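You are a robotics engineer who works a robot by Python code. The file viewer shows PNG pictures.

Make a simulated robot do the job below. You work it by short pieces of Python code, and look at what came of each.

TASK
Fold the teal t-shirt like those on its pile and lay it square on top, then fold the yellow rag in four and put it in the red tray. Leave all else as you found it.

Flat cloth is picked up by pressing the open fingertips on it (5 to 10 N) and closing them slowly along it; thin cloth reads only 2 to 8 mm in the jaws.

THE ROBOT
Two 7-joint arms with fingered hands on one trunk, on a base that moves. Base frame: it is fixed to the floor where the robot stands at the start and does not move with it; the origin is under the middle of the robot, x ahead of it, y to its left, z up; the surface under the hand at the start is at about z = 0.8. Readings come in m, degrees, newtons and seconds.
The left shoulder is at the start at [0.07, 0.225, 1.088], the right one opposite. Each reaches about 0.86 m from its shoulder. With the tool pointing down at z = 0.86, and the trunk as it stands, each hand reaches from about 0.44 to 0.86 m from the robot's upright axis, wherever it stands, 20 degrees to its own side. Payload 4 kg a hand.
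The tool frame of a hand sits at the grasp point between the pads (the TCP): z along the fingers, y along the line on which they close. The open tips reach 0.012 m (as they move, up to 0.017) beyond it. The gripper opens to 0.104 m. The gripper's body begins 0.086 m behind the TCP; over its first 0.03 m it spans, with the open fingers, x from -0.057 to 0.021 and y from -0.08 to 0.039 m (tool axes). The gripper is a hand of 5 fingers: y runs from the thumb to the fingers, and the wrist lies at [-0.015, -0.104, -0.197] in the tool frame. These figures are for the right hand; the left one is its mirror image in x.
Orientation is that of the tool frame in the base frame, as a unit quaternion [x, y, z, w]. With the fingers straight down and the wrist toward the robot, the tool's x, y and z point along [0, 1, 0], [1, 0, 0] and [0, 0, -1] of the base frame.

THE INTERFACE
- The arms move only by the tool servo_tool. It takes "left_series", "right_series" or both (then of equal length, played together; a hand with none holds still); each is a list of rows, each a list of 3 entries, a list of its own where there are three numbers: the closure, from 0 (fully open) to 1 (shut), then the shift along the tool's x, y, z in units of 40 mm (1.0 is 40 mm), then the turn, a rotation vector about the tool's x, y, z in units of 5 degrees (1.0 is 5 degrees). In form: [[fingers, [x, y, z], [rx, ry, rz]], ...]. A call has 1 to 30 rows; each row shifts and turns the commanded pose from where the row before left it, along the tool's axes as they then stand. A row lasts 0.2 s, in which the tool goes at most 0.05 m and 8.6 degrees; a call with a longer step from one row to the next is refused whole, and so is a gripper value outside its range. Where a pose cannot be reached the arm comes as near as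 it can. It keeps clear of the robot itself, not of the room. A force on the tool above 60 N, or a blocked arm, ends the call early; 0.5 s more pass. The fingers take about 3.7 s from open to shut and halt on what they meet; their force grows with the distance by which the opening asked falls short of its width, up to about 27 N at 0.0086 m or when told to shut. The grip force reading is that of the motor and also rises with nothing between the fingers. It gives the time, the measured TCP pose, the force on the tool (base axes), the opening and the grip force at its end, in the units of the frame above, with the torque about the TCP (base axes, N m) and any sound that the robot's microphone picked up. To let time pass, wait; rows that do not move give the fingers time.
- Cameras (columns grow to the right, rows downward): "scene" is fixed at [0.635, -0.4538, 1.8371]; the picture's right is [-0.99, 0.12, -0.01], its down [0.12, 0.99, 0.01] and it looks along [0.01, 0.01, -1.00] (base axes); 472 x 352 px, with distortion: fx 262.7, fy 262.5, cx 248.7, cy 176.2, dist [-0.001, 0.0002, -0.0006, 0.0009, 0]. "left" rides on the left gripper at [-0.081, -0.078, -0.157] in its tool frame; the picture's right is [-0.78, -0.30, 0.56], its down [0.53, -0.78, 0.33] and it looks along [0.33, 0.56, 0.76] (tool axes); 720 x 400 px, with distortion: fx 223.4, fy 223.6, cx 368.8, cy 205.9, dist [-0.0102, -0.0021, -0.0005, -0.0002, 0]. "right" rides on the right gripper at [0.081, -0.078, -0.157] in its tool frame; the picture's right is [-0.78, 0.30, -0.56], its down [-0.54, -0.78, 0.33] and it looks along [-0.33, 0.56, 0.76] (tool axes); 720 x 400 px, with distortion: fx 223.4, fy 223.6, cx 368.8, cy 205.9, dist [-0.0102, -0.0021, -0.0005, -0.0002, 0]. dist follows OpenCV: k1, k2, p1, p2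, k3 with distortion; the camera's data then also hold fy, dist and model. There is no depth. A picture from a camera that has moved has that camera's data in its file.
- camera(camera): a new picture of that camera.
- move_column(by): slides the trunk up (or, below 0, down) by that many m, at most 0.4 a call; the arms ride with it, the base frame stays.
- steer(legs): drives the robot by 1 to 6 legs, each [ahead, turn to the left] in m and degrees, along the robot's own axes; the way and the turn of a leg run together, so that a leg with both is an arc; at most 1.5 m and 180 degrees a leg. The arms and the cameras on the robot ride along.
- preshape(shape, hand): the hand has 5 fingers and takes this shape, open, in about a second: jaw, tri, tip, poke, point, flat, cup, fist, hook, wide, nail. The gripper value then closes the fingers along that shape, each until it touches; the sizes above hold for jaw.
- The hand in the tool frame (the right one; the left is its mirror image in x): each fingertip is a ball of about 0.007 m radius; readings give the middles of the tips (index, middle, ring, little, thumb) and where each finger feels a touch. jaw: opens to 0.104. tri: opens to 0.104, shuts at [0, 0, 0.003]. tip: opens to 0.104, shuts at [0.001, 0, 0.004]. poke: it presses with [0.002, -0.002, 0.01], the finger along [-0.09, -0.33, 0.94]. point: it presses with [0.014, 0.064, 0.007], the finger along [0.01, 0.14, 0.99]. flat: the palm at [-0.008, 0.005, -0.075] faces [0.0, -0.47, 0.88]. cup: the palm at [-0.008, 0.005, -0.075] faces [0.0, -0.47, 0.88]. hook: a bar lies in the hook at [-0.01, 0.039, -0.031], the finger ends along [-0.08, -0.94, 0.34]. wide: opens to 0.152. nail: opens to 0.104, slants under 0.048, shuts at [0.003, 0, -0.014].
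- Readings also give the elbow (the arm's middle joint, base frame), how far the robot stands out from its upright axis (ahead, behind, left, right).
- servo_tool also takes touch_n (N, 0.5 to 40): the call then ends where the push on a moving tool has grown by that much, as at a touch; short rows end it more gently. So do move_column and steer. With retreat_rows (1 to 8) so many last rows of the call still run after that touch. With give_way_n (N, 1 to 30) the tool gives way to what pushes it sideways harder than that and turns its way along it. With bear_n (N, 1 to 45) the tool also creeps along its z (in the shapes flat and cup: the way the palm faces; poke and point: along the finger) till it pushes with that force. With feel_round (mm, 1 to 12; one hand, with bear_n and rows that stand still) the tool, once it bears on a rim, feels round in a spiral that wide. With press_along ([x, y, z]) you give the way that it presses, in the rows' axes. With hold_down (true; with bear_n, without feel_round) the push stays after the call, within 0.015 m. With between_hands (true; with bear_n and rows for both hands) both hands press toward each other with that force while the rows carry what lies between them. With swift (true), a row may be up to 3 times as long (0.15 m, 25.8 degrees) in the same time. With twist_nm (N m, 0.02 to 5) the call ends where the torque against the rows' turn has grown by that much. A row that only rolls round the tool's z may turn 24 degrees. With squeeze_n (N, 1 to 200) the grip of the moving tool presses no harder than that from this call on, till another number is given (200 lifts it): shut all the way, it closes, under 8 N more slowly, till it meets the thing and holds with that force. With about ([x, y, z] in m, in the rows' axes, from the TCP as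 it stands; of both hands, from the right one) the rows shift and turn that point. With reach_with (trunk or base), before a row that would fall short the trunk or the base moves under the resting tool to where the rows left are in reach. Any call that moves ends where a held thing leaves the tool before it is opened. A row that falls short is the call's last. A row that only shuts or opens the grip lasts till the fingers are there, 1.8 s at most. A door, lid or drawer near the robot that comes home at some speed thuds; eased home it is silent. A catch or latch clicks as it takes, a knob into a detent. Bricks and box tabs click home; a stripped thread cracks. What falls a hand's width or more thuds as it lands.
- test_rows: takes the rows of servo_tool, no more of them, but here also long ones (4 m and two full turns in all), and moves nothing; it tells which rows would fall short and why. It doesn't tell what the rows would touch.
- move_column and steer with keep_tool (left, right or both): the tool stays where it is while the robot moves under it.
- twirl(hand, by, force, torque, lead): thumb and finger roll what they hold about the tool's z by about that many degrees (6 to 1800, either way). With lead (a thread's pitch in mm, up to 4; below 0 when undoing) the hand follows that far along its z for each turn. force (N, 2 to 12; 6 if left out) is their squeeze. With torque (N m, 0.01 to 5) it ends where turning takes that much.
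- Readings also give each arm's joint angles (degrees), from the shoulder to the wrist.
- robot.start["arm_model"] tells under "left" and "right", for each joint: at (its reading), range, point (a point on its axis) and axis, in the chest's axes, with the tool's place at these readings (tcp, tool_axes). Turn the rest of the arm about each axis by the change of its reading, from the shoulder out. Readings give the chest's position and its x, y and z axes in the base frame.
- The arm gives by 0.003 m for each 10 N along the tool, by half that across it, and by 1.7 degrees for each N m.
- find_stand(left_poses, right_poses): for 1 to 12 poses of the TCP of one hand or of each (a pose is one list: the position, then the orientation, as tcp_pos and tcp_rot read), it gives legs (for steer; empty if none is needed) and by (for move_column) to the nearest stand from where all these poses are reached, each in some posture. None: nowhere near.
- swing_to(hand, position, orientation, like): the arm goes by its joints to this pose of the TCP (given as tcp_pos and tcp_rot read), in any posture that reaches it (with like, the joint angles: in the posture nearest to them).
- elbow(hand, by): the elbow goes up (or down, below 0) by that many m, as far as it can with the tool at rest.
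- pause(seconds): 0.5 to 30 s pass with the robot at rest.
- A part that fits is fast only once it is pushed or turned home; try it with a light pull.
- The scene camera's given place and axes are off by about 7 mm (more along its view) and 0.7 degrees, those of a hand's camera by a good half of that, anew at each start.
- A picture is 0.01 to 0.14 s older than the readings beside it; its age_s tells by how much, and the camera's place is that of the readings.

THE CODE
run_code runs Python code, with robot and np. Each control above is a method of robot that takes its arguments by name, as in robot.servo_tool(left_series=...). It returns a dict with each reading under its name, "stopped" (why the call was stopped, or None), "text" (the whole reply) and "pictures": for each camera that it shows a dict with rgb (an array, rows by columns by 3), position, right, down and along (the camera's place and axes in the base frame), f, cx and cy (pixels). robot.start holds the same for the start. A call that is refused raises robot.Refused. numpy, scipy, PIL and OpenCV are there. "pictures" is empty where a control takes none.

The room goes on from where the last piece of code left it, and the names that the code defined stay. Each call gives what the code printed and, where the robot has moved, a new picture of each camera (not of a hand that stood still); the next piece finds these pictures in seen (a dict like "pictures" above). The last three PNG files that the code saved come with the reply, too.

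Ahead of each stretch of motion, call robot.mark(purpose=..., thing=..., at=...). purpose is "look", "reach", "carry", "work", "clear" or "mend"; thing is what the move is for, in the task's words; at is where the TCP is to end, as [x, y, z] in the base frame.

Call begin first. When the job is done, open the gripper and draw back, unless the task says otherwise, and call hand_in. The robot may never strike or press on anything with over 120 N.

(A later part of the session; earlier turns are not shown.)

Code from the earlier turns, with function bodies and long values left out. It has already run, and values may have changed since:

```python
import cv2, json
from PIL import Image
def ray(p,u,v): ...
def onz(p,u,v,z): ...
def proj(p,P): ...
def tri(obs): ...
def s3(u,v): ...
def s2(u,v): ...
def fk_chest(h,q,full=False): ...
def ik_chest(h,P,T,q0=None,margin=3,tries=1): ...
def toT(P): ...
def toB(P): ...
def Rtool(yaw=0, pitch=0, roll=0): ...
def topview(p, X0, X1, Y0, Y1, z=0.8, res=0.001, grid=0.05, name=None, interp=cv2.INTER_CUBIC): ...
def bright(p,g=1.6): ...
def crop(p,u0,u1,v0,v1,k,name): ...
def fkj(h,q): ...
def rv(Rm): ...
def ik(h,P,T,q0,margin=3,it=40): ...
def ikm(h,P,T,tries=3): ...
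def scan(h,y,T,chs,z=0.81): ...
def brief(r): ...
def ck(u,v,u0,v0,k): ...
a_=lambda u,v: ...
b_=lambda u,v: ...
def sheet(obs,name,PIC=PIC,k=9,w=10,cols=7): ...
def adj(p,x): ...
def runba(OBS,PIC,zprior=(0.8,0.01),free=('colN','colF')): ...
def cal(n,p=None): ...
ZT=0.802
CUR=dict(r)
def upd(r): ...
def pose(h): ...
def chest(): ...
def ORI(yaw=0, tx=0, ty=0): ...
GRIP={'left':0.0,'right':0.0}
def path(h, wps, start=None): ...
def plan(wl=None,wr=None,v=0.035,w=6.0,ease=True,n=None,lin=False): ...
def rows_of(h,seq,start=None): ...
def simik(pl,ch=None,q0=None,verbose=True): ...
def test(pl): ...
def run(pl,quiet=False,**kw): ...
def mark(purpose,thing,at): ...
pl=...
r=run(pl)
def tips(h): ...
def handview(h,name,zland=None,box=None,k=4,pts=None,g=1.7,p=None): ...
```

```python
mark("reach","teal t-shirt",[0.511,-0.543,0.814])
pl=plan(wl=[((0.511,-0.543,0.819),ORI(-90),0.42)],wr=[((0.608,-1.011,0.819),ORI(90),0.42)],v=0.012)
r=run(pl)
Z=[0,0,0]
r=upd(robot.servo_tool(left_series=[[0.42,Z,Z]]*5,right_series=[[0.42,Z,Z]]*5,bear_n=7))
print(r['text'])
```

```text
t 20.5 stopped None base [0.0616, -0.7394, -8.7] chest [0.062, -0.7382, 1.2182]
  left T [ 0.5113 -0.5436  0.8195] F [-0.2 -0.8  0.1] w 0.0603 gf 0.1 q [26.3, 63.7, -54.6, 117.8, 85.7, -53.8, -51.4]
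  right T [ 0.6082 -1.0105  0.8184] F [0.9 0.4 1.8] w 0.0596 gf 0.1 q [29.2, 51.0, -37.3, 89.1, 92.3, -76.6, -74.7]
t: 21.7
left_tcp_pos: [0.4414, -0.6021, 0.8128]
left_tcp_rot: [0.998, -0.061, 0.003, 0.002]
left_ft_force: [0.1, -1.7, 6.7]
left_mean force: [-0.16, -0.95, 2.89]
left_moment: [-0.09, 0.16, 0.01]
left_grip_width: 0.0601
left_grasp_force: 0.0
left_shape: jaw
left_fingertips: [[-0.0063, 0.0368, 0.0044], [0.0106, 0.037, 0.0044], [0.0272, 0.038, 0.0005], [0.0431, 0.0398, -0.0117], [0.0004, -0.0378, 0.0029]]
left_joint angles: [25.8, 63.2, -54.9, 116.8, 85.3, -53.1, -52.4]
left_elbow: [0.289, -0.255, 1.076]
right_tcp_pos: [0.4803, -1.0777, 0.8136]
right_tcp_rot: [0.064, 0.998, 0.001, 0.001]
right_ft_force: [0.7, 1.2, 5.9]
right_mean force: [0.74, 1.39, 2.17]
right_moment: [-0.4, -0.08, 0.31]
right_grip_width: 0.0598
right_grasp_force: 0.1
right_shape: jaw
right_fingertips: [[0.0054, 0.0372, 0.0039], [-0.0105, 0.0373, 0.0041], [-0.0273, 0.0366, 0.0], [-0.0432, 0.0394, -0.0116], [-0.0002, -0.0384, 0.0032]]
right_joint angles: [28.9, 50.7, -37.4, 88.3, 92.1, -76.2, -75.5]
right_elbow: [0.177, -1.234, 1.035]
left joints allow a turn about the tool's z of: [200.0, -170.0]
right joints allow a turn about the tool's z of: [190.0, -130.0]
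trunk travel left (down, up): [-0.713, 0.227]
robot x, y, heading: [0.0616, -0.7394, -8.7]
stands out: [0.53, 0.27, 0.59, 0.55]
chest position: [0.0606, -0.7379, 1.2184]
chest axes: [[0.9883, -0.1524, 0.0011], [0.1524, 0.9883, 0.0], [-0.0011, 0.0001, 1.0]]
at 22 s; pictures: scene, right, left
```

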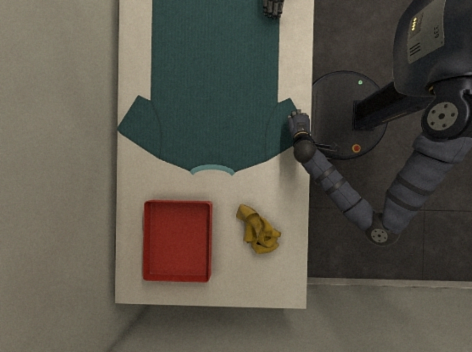

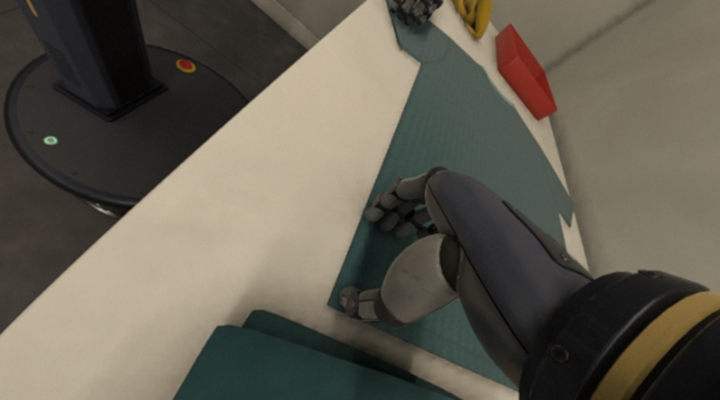

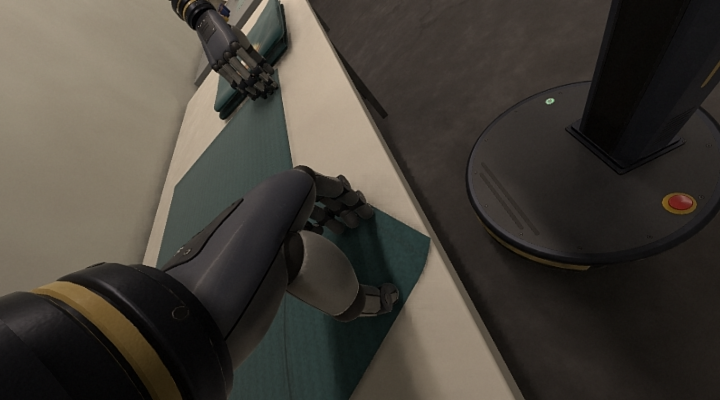

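```python
mark("work","teal t-shirt",[0.608,-0.984,0.813])
def pinch_rows(g0,shift,n=14,extra=3):
    gs=np.linspace(g0,1,n+1)[1:]
    return [[float(g),[0,shift/n/0.04,0],[0,0,0]] for g in gs]+[[1.0,[0,0,0],[0,0,0]]]*extra
r=upd(robot.servo_tool(left_series=pinch_rows(0.42,0),right_series=pinch_rows(0.42,0.027),bear_n=7))
GRIP.update(left=1.0,right=1.0)
brief(r);print([l for l in r['text'].split('\n') if 'finger' in l or 'touch' in l or 'feel' in l])
```

```text
t 25.5 stopped None base [0.0616, -0.7394, -8.7] chest [0.0605, -0.738, 1.2182]
  left T [ 0.5109 -0.5435  0.8125] F [-0.2  0.9  8.2] w 0.0104 gf 27.0 q [25.7, 63.2, -54.9, 116.8, 85.3, -53.1, -52.5]
  right T [ 0.6079 -0.9852  0.8131] F [-0.6  1.6  6.7] w 0.0112 gf 26.8 q [29.3, 48.7, -38.5, 90.4, 89.8, -75.3, -71.8]
['left_fingertips: [[-0.0048, 0.0145, 0.0037], [0.011, 0.0124, 0.0028], [0.0272, 0.0087, 0.0], [0.042, 0.011, -0.0113], [-0.0022, 0.0, -0.0003]]', 'right_fingertips: [[0.004, 0.0144, 0.003], [-0.0108, 0.0142, 0.0028], [-0.0268, 0.0098, -0.0001], [-0.0424, 0.0109, -0.0123], [0.0001, 0.0007, -0.0019]]']
at 26 s; pictures: scene, right, left
```

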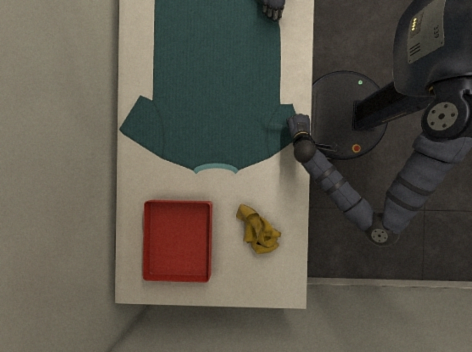

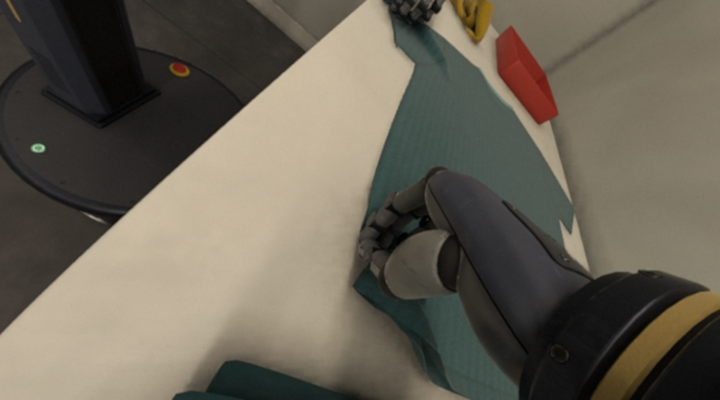

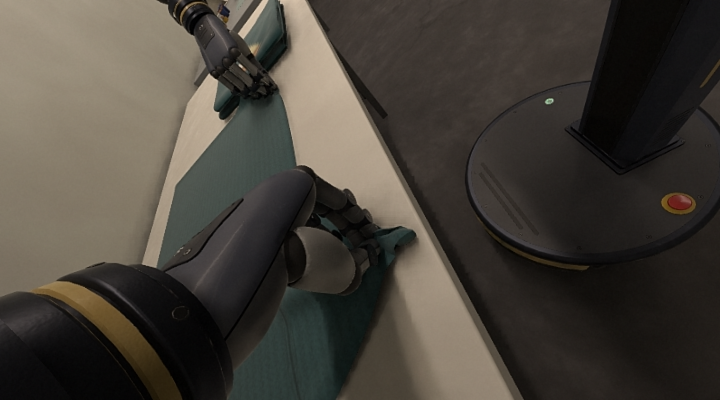

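```python
handview('left','a.png');handview('right','b.png');
topview(bright(cal('scene')),0.4,1.3,-1.1,-0.25,z=ZT,name='c.png',res=0.001);
```

```text
at 26 s; pictures: a.png, b.png, c.png
```

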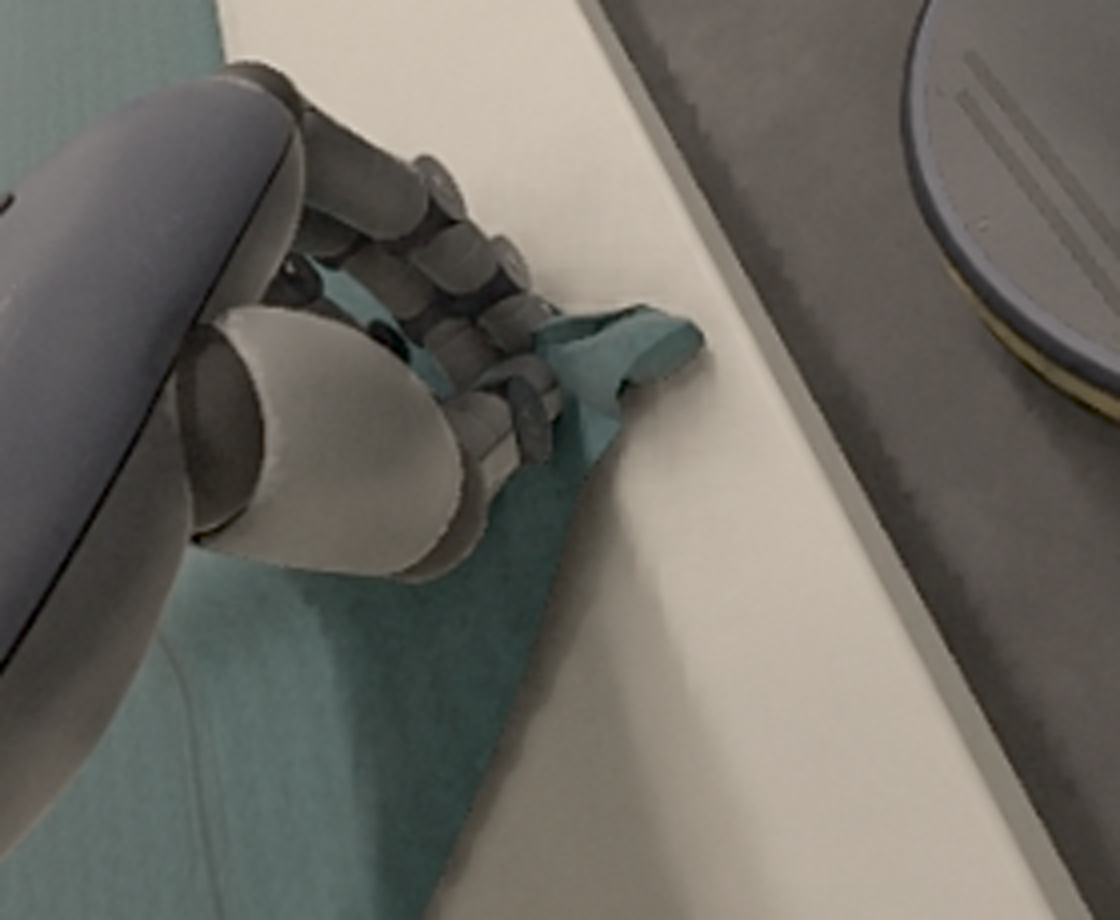

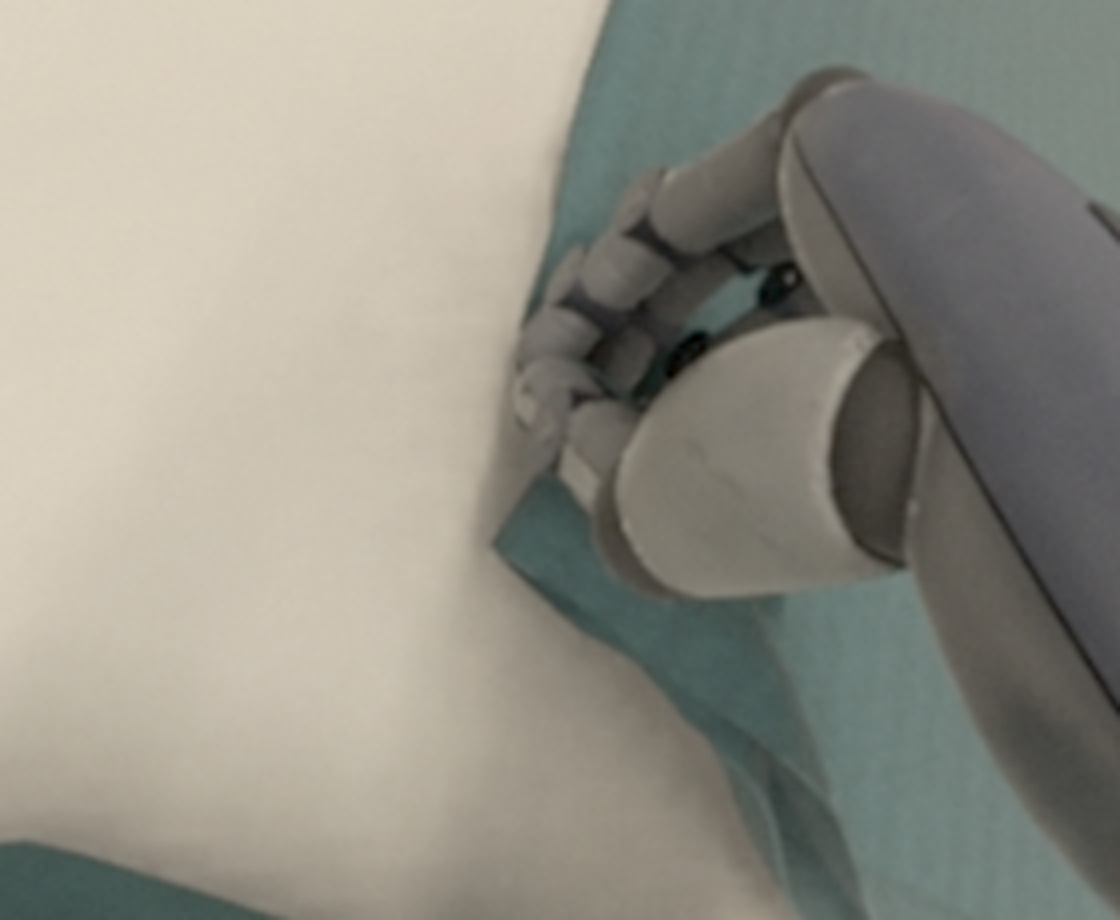

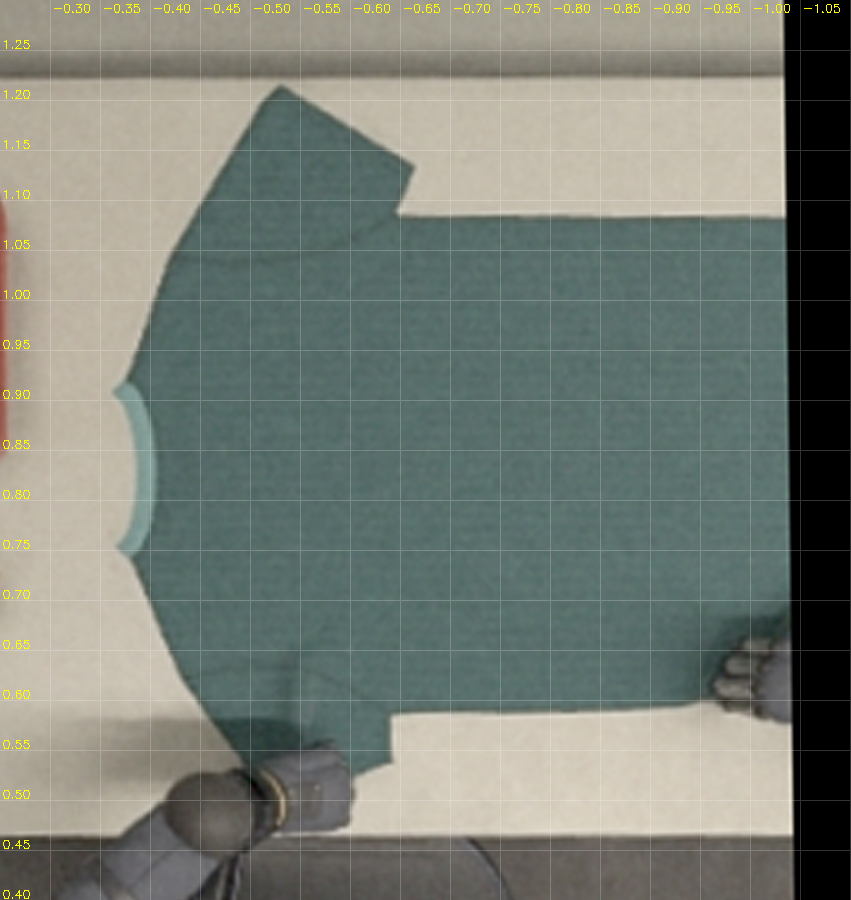

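```python
mark("work","teal t-shirt",[0.495,-0.545,0.862])
pl=plan(wl=[((0.508,-0.544,0.835),ORI(-90),1),((0.495,-0.545,0.862),ORI(-90),1)],wr=[((0.606,-0.987,0.83),ORI(90),1),((0.592,-0.990,0.85),ORI(90),1)],v=0.012)
r=run(pl);print([l for l in r['text'].split('\n') if 'finger' in l or 'touch' in l or 'feel' in l])
def snap():
    return {c:robot.camera(camera=c)['pictures'][c] for c in ('scene','left','right')}
P=snap()
Image.fromarray(np.hstack([handview('left',None,k=3,p=P['left']),handview('right',None,k=3,p=P['right'])])).save('a.png')
```

```text
t 27.4 stopped None base [0.0616, -0.7394, -8.7] chest [0.062, -0.7381, 1.2182]
  left T [ 0.4956 -0.5448  0.8582] F [ 1.2 -0.4 -1. ] w 0.0076 gf 27.0 q [27.6, 67.6, -52.5, 124.8, 86.7, -55.9, -46.1]
  right T [ 0.5924 -0.9889  0.8475] F [1.8 3.  0.3] w 0.0079 gf 27.3 q [28.8, 52.9, -36.5, 97.3, 92.1, -77.1, -68.0]
['left_fingertips: [[-0.0037, 0.0136, 0.0038], [0.0096, 0.0137, 0.0042], [0.0271, 0.0074, 0.0013], [0.0428, 0.0095, -0.0115], [-0.0013, 0.0, -0.001]]', 'right_fingertips: [[0.0041, 0.0137, 0.0034], [-0.0107, 0.0134, 0.004], [-0.0269, 0.0079, 0.0001], [-0.0435, 0.0087, -0.0123], [0.0015, 0.001, -0.001]]']
at 28 s; pictures: scene, right, left, a.png
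```

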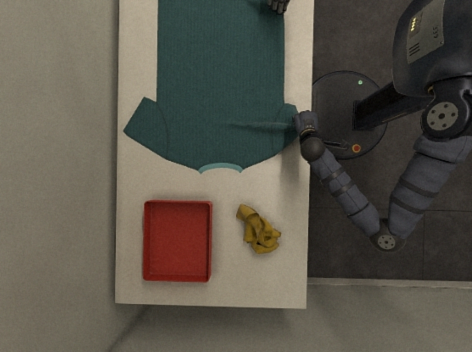

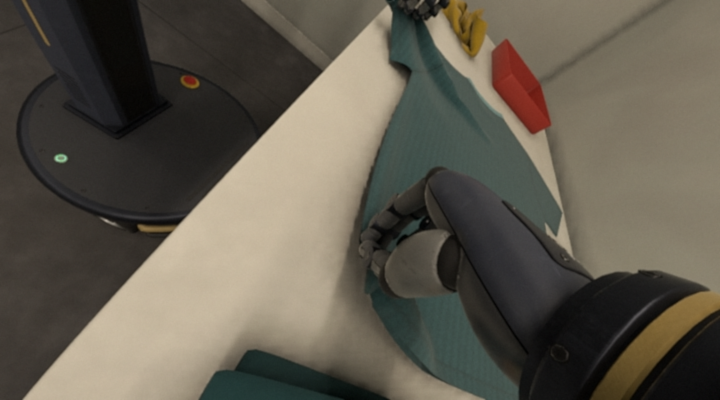

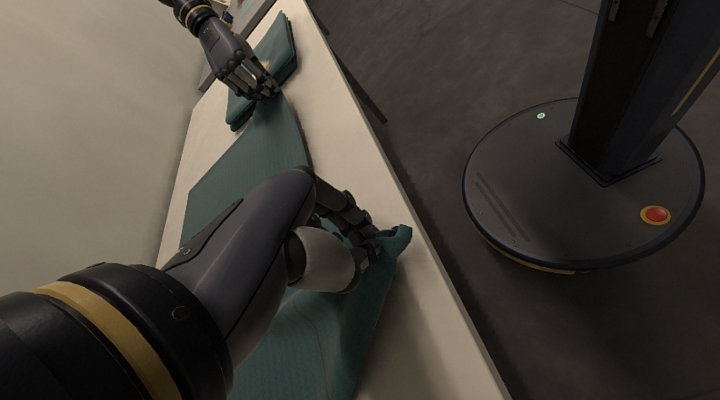

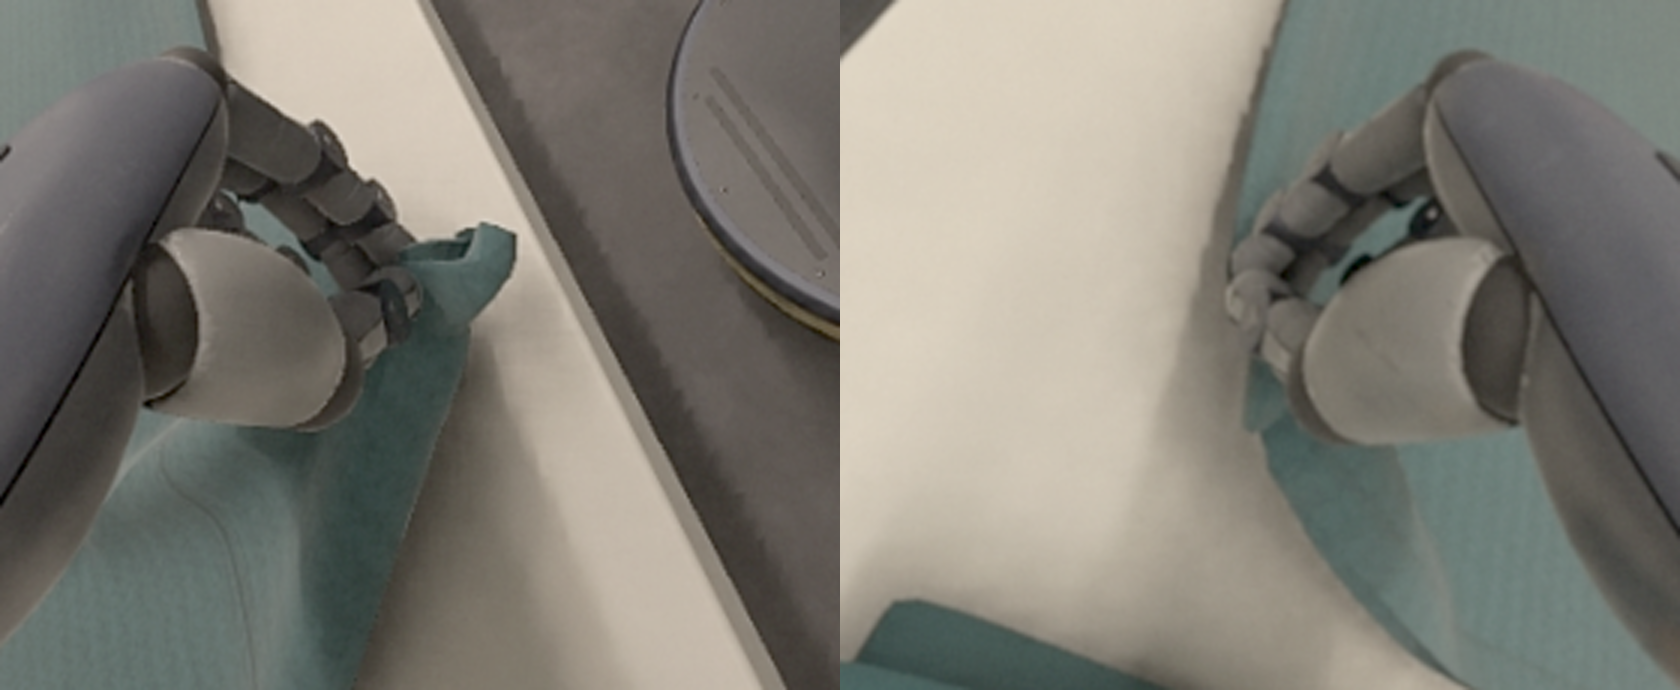

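```python
mark("work","teal t-shirt",[0.405,-0.545,0.87])
pl=plan(wl=[((0.405,-0.545,0.87),ORI(-90),1)],wr=[((0.502,-0.990,0.856),ORI(90),1)],v=0.018)
simik(pl);t=test(pl)
if 'every row is in reach' in t['text']:
    r=run(pl)
    P=snap()
    topview(bright(cal('scene',P['scene'])),0.35,1.25,-1.1,-0.25,z=ZT,name='c.png',res=0.001);
```

```text
left n 7 max err mm 0.1 at 6 q [ 18.  80. -55. 141.  78. -44. -38.] elbow [ 0.272  -0.1811  1.1526]
right n 7 max err mm 0.1 at 6 q [ 13.  67. -32. 116.  95. -66. -64.] elbow [ 0.2528 -1.2537  1.0887]
every row is in reach
left fingertips at the last pose, as now bent (base frame): [[0.329, -0.603, 0.866], [0.344, -0.603, 0.866], [0.361, -0.6, 0.869], [0.377, -0.604, 0.882], [0.334, -0.59, 0.871]]
right fingertips at the last pose, as now bent (base frame): [[0.377, -1.029, 0.851], [0.39, -1.031, 0.852], [0.405, -1.04, 0.856], [0.421, -1.04, 0.868], [0.377, -1.043, 0.856]]
t 29.9 stopped None base [0.0616, -0.7394, -8.7] chest [0.0619, -0.7381, 1.2182]
  left T [ 0.4049 -0.5453  0.8698] F [ 1.6 -1.1 -0.4] w 0.0076 gf 27.0 q [18.0, 80.0, -54.6, 141.2, 77.0, -44.6, -37.8]
  right T [ 0.5014 -0.9894  0.856 ] F [0.5 0.6 0.6] w 0.0083 gf 26.5 q [12.6, 67.5, -31.4, 116.7, 95.0, -65.5, -63.8]
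at 30 s; pictures: scene, right, left, c.png
```

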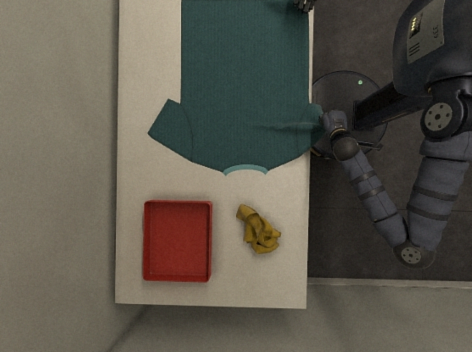

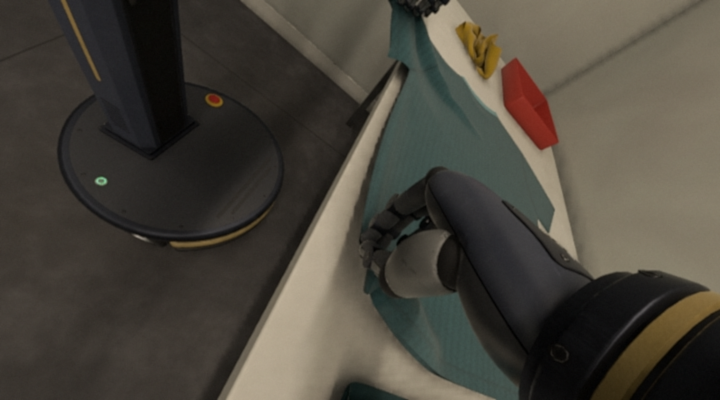

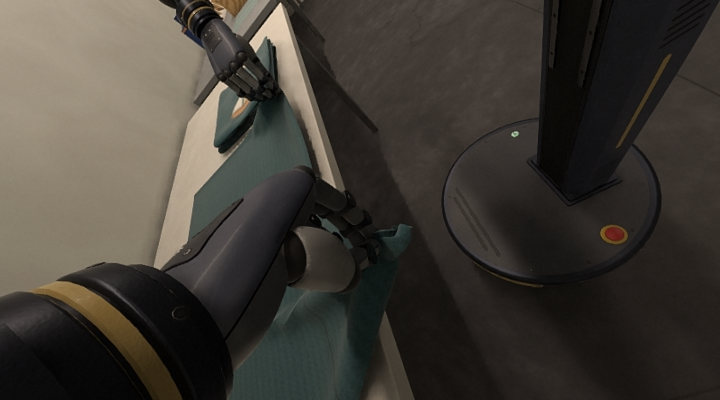

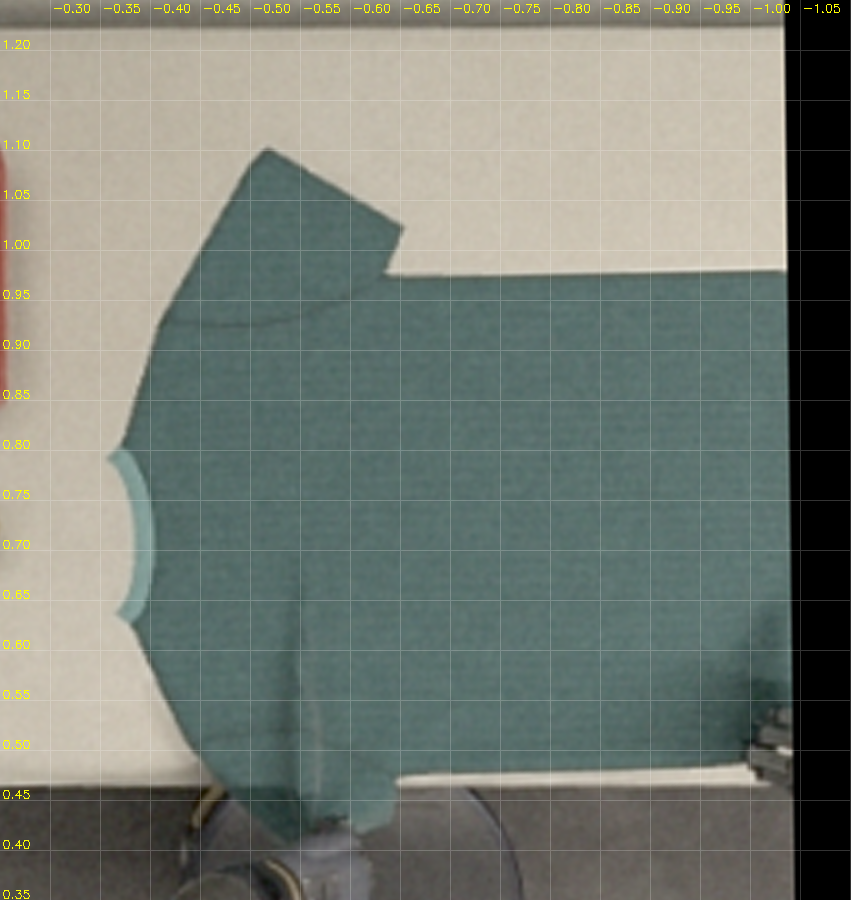

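```python
mark("work","teal t-shirt",[0.60,-0.545,0.975])
wl=[((0.45,-0.545,0.925),ORI(-90,-8),1),((0.52,-0.545,0.965),ORI(-90,-18),1),((0.60,-0.545,0.975),ORI(-90,-28),1)]
wr=[((0.53,-0.990,0.872),ORI(90,-8),1),((0.563,-0.990,0.886),ORI(90,-18),1),((0.60,-0.990,0.89),ORI(90,-28),1)]
pl=plan(wl,wr,v=0.022)
simik(pl);t=test(pl)
cp,cR=chest()
for h,p,o in (('left',(0.60,-0.545,0.975),ORI(-90,-28)),('left',(0.765,-0.545,0.845),ORI(-90,-50)),('right',(0.60,-0.99,0.89),ORI(90,-28)),('right',(0.675,-0.99,0.845),ORI(90,-50))):
    q,e,pt=ikm(h,cR.T@(np.array(p)-cp-[0.18,0,0]),cR.T@o);print(h,p,'%.1f'%(e*1000),np.round(q))
if 'every row is in reach' in t['text']:
    r=run(pl)
    P=snap()
    topview(bright(cal('scene',P['scene'])),0.35,1.25,-1.1,-0.25,z=ZT,name='c.png',res=0.001);
```

```text
left n 14 max err mm 0.2 at 0 q [ 55.  45. -50.  88. 111. -97. -39.] elbow [ 0.4418 -0.2853  1.0892]
right n 14 max err mm 0.3 at 12 q [  46.   41.  -43.   74.  100. -103.  -57.] elbow [ 0.4033 -1.1649  1.0503]
every row is in reach
left fingertips at the last pose, as now bent (base frame): [[0.522, -0.626, 0.973], [0.535, -0.626, 0.966], [0.551, -0.623, 0.961], [0.571, -0.626, 0.965], [0.528, -0.613, 0.976]]
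right fingertips at the last pose, as now bent (base frame): [[0.473, -1.042, 0.887], [0.485, -1.043, 0.881], [0.5, -1.052, 0.877], [0.52, -1.052, 0.88], [0.476, -1.055, 0.89]]
left (0.6, -0.545, 0.975) 0.0 [ 24.  62. -30. 129. 111. -86. -26.]
left (0.765, -0.545, 0.845) 0.0 [  45.   29.  -48.   57.  104. -108.  -49.]
right (0.6, -0.99, 0.89) 0.0 [ 15.  66. -31. 115. 108. -87. -50.]
right (0.675, -0.99, 0.845) 0.0 [  34.   43.  -44.   75.  106. -109.  -49.]
t 33.9 stopped None base [0.0616, -0.7394, -8.7] chest [0.0621, -0.7382, 1.2173]
  left T [ 0.5998 -0.5451  0.9747] F [1.2 0.2 0.1] w 0.0052 gf 27.1 q [55.4, 45.6, -51.0, 88.5, 111.1, -96.2, -39.0]
  right T [ 0.6005 -0.9908  0.8891] F [-1.5  1.6  1.7] w 0.0083 gf 27.0 q [45.9, 41.2, -42.6, 73.8, 100.0, -103.6, -57.4]
at 34 s; pictures: scene, right, left, c.png
```

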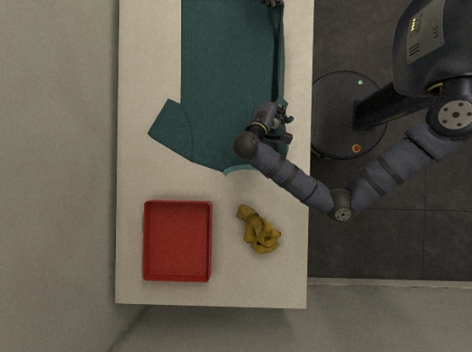

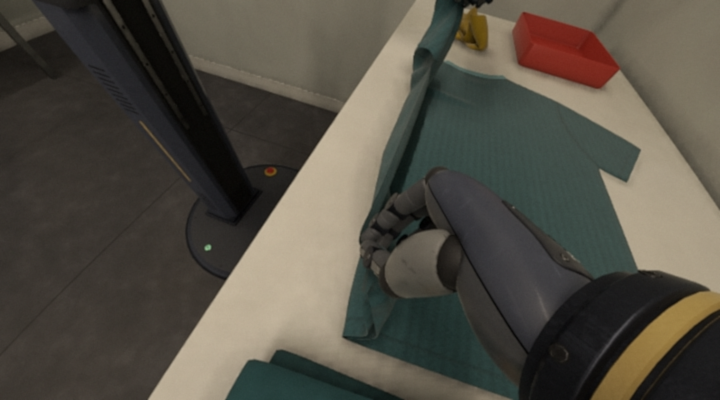

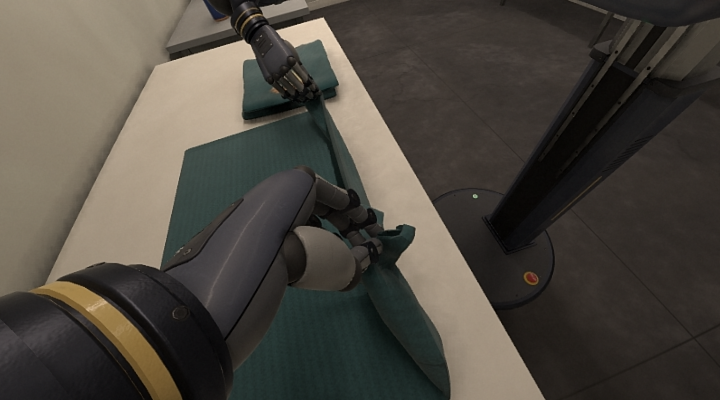

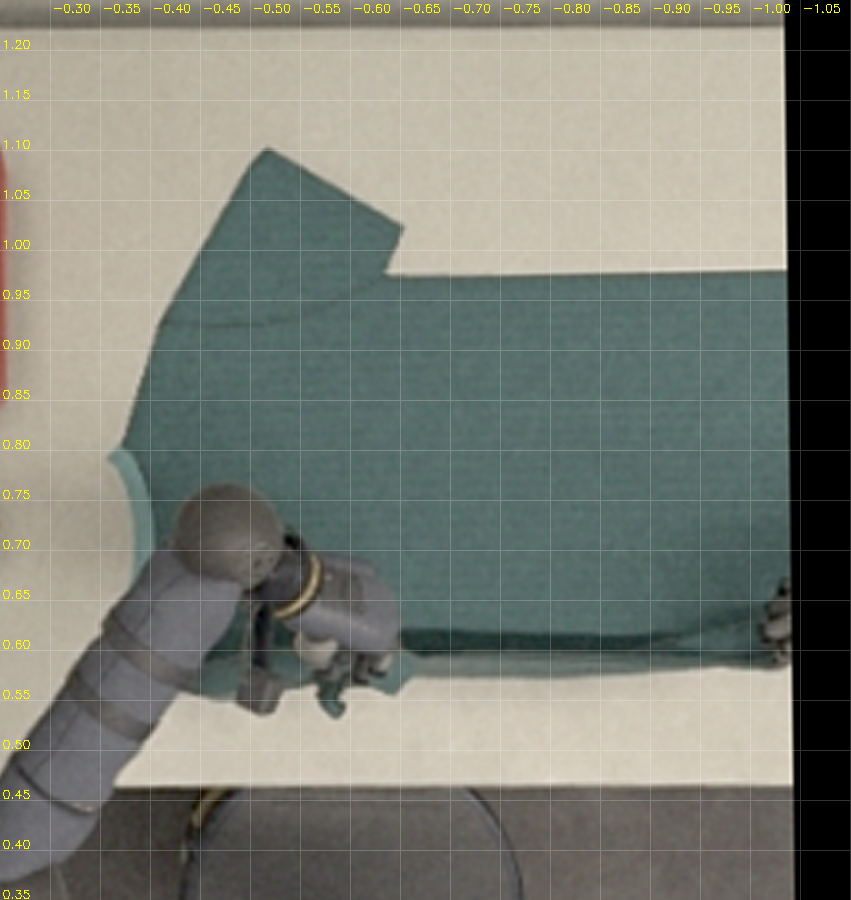

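```python
r=upd(robot.steer(legs=[[0.18,0]],keep_tool='both'));brief(r)
wl=[((0.67,-0.545,0.95),ORI(-90,-38),1),((0.725,-0.545,0.905),ORI(-90,-46),1),((0.762,-0.545,0.85),ORI(-90,-50),1)]
wr=[((0.632,-0.990,0.882),ORI(90,-38),1),((0.656,-0.990,0.866),ORI(90,-46),1),((0.674,-0.990,0.845),ORI(90,-50),1)]
pl=plan(wl,wr,v=0.02)
simik(pl);t=test(pl)
```

```text
t 38.2 stopped None base [0.2394, -0.7663, -8.9] chest [0.2419, -0.766, 1.2181]
  left T [ 0.6028 -0.5459  0.9743] F [0.8 0.8 0. ] w 0.0052 gf 27.2 q [35.9, 70.1, -45.2, 128.3, 115.7, -78.3, -30.9]
  right T [ 0.6019 -0.992   0.889 ] F [-1.3  1.2  0. ] w 0.0083 gf 27.1 q [18.1, 66.7, -35.8, 115.0, 108.4, -84.8, -49.1]
left n 14 max err mm 0.2 at 13 q [  48.   34.  -58.   60.  112. -104.  -50.] elbow [ 0.6356 -0.3459  1.0379]
right n 14 max err mm 0.2 at 11 q [  35.   43.  -47.   77.  108. -107.  -49.] elbow [ 0.5419 -1.1789  1.0206]
every row is in reach
left fingertips at the last pose, as now bent (base frame): [[0.679, -0.646, 0.854], [0.692, -0.646, 0.84], [0.705, -0.642, 0.829], [0.725, -0.645, 0.826], [0.687, -0.633, 0.853]]
right fingertips at the last pose, as now bent (base frame): [[0.545, -1.05, 0.844], [0.553, -1.051, 0.835], [0.566, -1.06, 0.825], [0.585, -1.06, 0.82], [0.549, -1.063, 0.846]]
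at 38 s; pictures: scene
```

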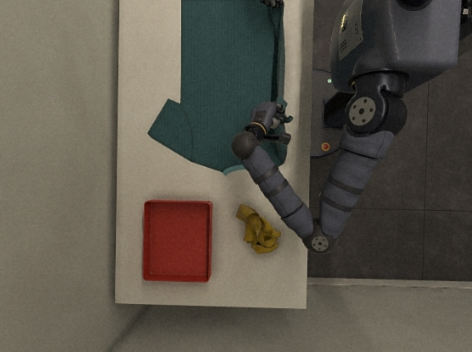

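```python
mark("work","teal t-shirt",[0.762,-0.545,0.85])
r=run(pl)
P=snap()
topview(bright(cal('scene',P['scene'])),0.45,1.15,-1.1,-0.25,z=ZT+.005,name='c.png',res=0.0008);
Image.fromarray(np.hstack([handview('left',None,k=2,p=P['left'],box=(180,600,60,400)),handview('right',None,k=2,p=P['right'],box=(180,600,60,400))])).save('a.png')
```

```text
t 41.9 stopped None base [0.2392, -0.7663, -8.9] chest [0.241, -0.7659, 1.2187]
  left T [ 0.7609 -0.5452  0.8508] F [0.8 0.6 1.7] w 0.0052 gf 27.8 q [47.8, 33.8, -56.3, 60.3, 110.9, -104.0, -49.3]
  right T [ 0.6731 -0.9901  0.8454] F [-1.9  1.3  1.1] w 0.0081 gf 26.9 q [36.5, 44.5, -50.3, 76.5, 110.1, -105.4, -49.6]
at 42 s; pictures: scene, right, left, c.png, a.png
```

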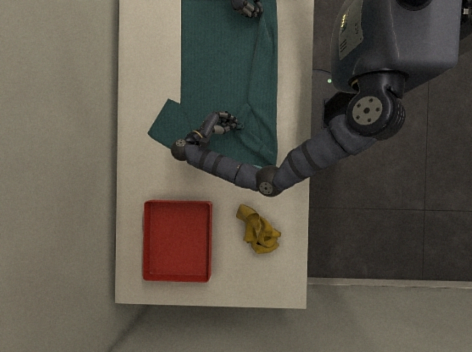

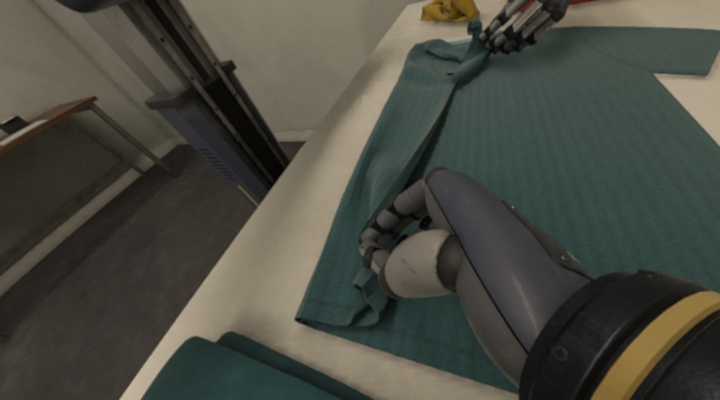

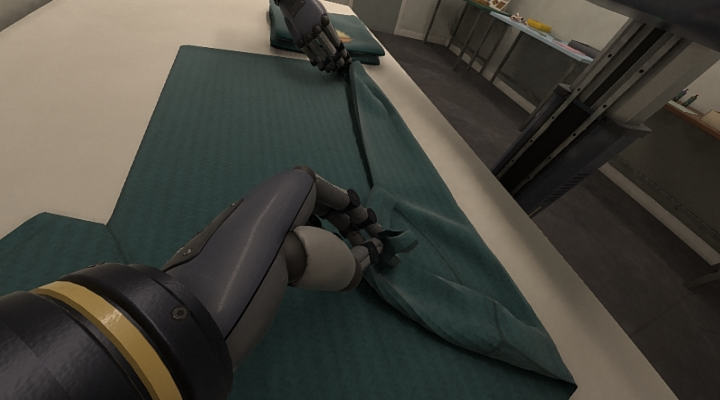

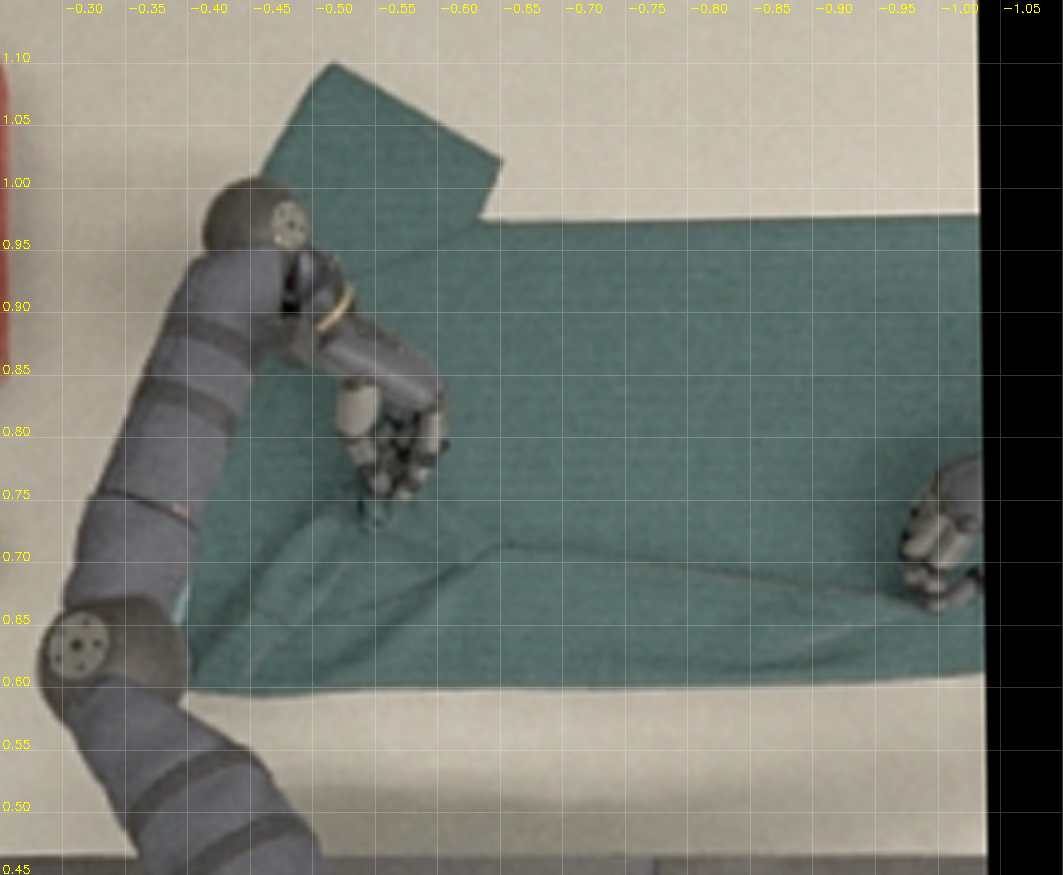

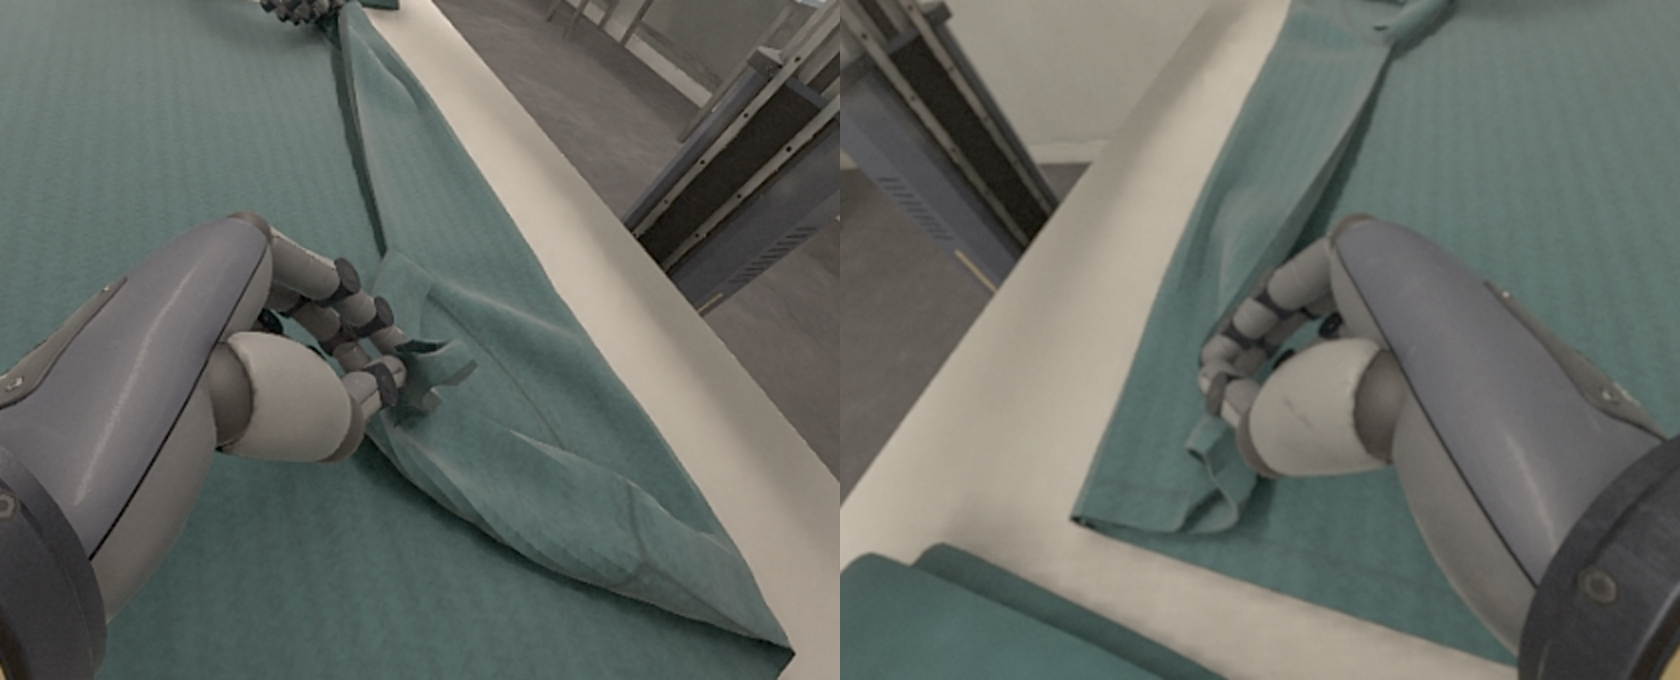

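```python
cp,cR=chest();print(cp)
def chk(h,p,o,dz=0,dx=0,q0=None):
    P_=cR.T@(np.array(p)-cp-[dx,0,dz])
    q,e,pt=ik(h,P_,cR.T@o,CUR[h+'_joint angles'] if q0 is None else q0,margin=2,it=80)
    if e>1e-3: q,e,pt=ikm(h,P_,cR.T@o)
    return q,e
for dz in (0,-0.04,-0.08):
    print('dz',dz)
    for h,p,oo in (('left',(1.045,-0.545,0.812),[(-30,0),(-45,0),(-60,0),(-90,0),(-90,15),(-90,25)]),('right',(0.957,-1.012,0.812),[(90,0),(90,8),(85,0),(80,0)]),
                   ('left',(0.72,-0.545,0.85),[(-45,40),(-60,40),(-90,45),(-90,60)]),('right',(0.82,-0.99,0.845),[(90,45),(90,60)])):
        print(h,p,[(o,'%.0f'%(chk(h,p,ORI(*o),dz)[1]*1000),int(chk(h,p,ORI(*o),dz)[0][3])) for o in oo])
```

```text
[ 0.3325 -0.7308  1.2187]
dz 0
left (1.045, -0.545, 0.812) [((-30, 0), '0', 52), ((-45, 0), '0', 42), ((-60, 0), '0', 24), ((-90, 0), '32', 26), ((-90, 15), '0', 18), ((-90, 25), '0', 42)]
right (0.957, -1.012, 0.812) [((90, 0), '0', 24), ((90, 8), '0', 43), ((85, 0), '0', 32), ((80, 0), '0', 38)]
left (0.72, -0.545, 0.85) [((-45, 40), '0', 132), ((-60, 40), '0', 132), ((-90, 45), '0', 133), ((-90, 60), '0', 130)]
right (0.82, -0.99, 0.845) [((90, 45), '0', 111), ((90, 60), '0', 111)]
dz -0.04
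left (1.045, -0.545, 0.812) [((-30, 0), '0', 58), ((-45, 0), '0', 49), ((-60, 0), '0', 35), ((-90, 0), '24', 5), ((-90, 15), '0', 31), ((-90, 25), '0', 49)]
right (0.957, -1.012, 0.812) [((90, 0), '0', 35), ((90, 8), '0', 50), ((85, 0), '0', 40), ((80, 0), '0', 45)]
left (0.72, -0.545, 0.85) [((-45, 40), '0', 139), ((-60, 40), '0', 139), ((-90, 45), '0', 138), ((-90, 60), '0', 137)]
right (0.82, -0.99, 0.845) [((90, 45), '0', 115), ((90, 60), '0', 116)]
dz -0.08
left (1.045, -0.545, 0.812) [((-30, 0), '0', 62), ((-45, 0), '0', 54), ((-60, 0), '0', 41), ((-90, 0), '17', 5), ((-90, 15), '0', 39), ((-90, 25), '0', 54)]
right (0.957, -1.012, 0.812) [((90, 0), '0', 41), ((90, 8), '0', 54), ((85, 0), '0', 46), ((80, 0), '0', 50)]
left (0.72, -0.545, 0.85) [((-45, 40), '19', 141), ((-60, 40), '16', 141), ((-90, 45), '11', 141), ((-90, 60), '9', 141)]
right (0.82, -0.99, 0.845) [((90, 45), '0', 119), ((90, 60), '0', 121)]
at 42 s; pictures: none, as the robot has not moved
```

```python
mark("clear","teal t-shirt",[0.84,-0.54,0.89])
wl=[((0.766,-0.545,0.848),ORI(-90,-50),0.80),((0.79,-0.545,0.852),ORI(-90,-47),0.55),((0.84,-0.54,0.89),ORI(-85,-30),0.42)]
wr=[((0.676,-0.996,0.843),ORI(90,-50),0.80),((0.70,-1.008,0.847),ORI(90,-47),0.55),((0.76,-1.01,0.885),ORI(88,-30),0.42)]
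pl=plan(wl,wr,v=0.022)
simik(pl)
r=run(pl)
P=snap()
topview(bright(cal('scene',P['scene'])),0.45,1.15,-1.1,-0.25,z=ZT+.005,name='c.png',res=0.0008);
Image.fromarray(np.hstack([handview('left',None,k=2,p=P['left'],box=(250,670,0,400)),handview('right',None,k=2,p=P['right'],box=(100,520,0,400))])).save('a.png')
```

```text
left n 14 max err mm 0.2 at 8 q [ 55.  36. -54.  65. 103. -96. -51.] elbow [ 0.6497 -0.335   1.071 ]
right n 14 max err mm 0.2 at 12 q [  45.   46.  -46.   77.  104. -101.  -56.] elbow [ 0.5671 -1.1899  1.0583]
t 45.4 stopped None base [0.2392, -0.7663, -8.9] chest [0.2411, -0.7659, 1.218]
  left T [ 0.8411 -0.5406  0.8898] F [1.1 0.8 0. ] w 0.0594 gf 0.0 q [56.0, 36.0, -55.4, 64.0, 104.3, -95.5, -51.3]
  right T [ 0.7609 -1.0097  0.8854] F [-2.2  0.8  1.9] w 0.0601 gf 0.0 q [44.8, 45.4, -45.5, 77.0, 103.2, -101.4, -55.8]
at 45 s; pictures: scene, right, left, c.png, a.png
```

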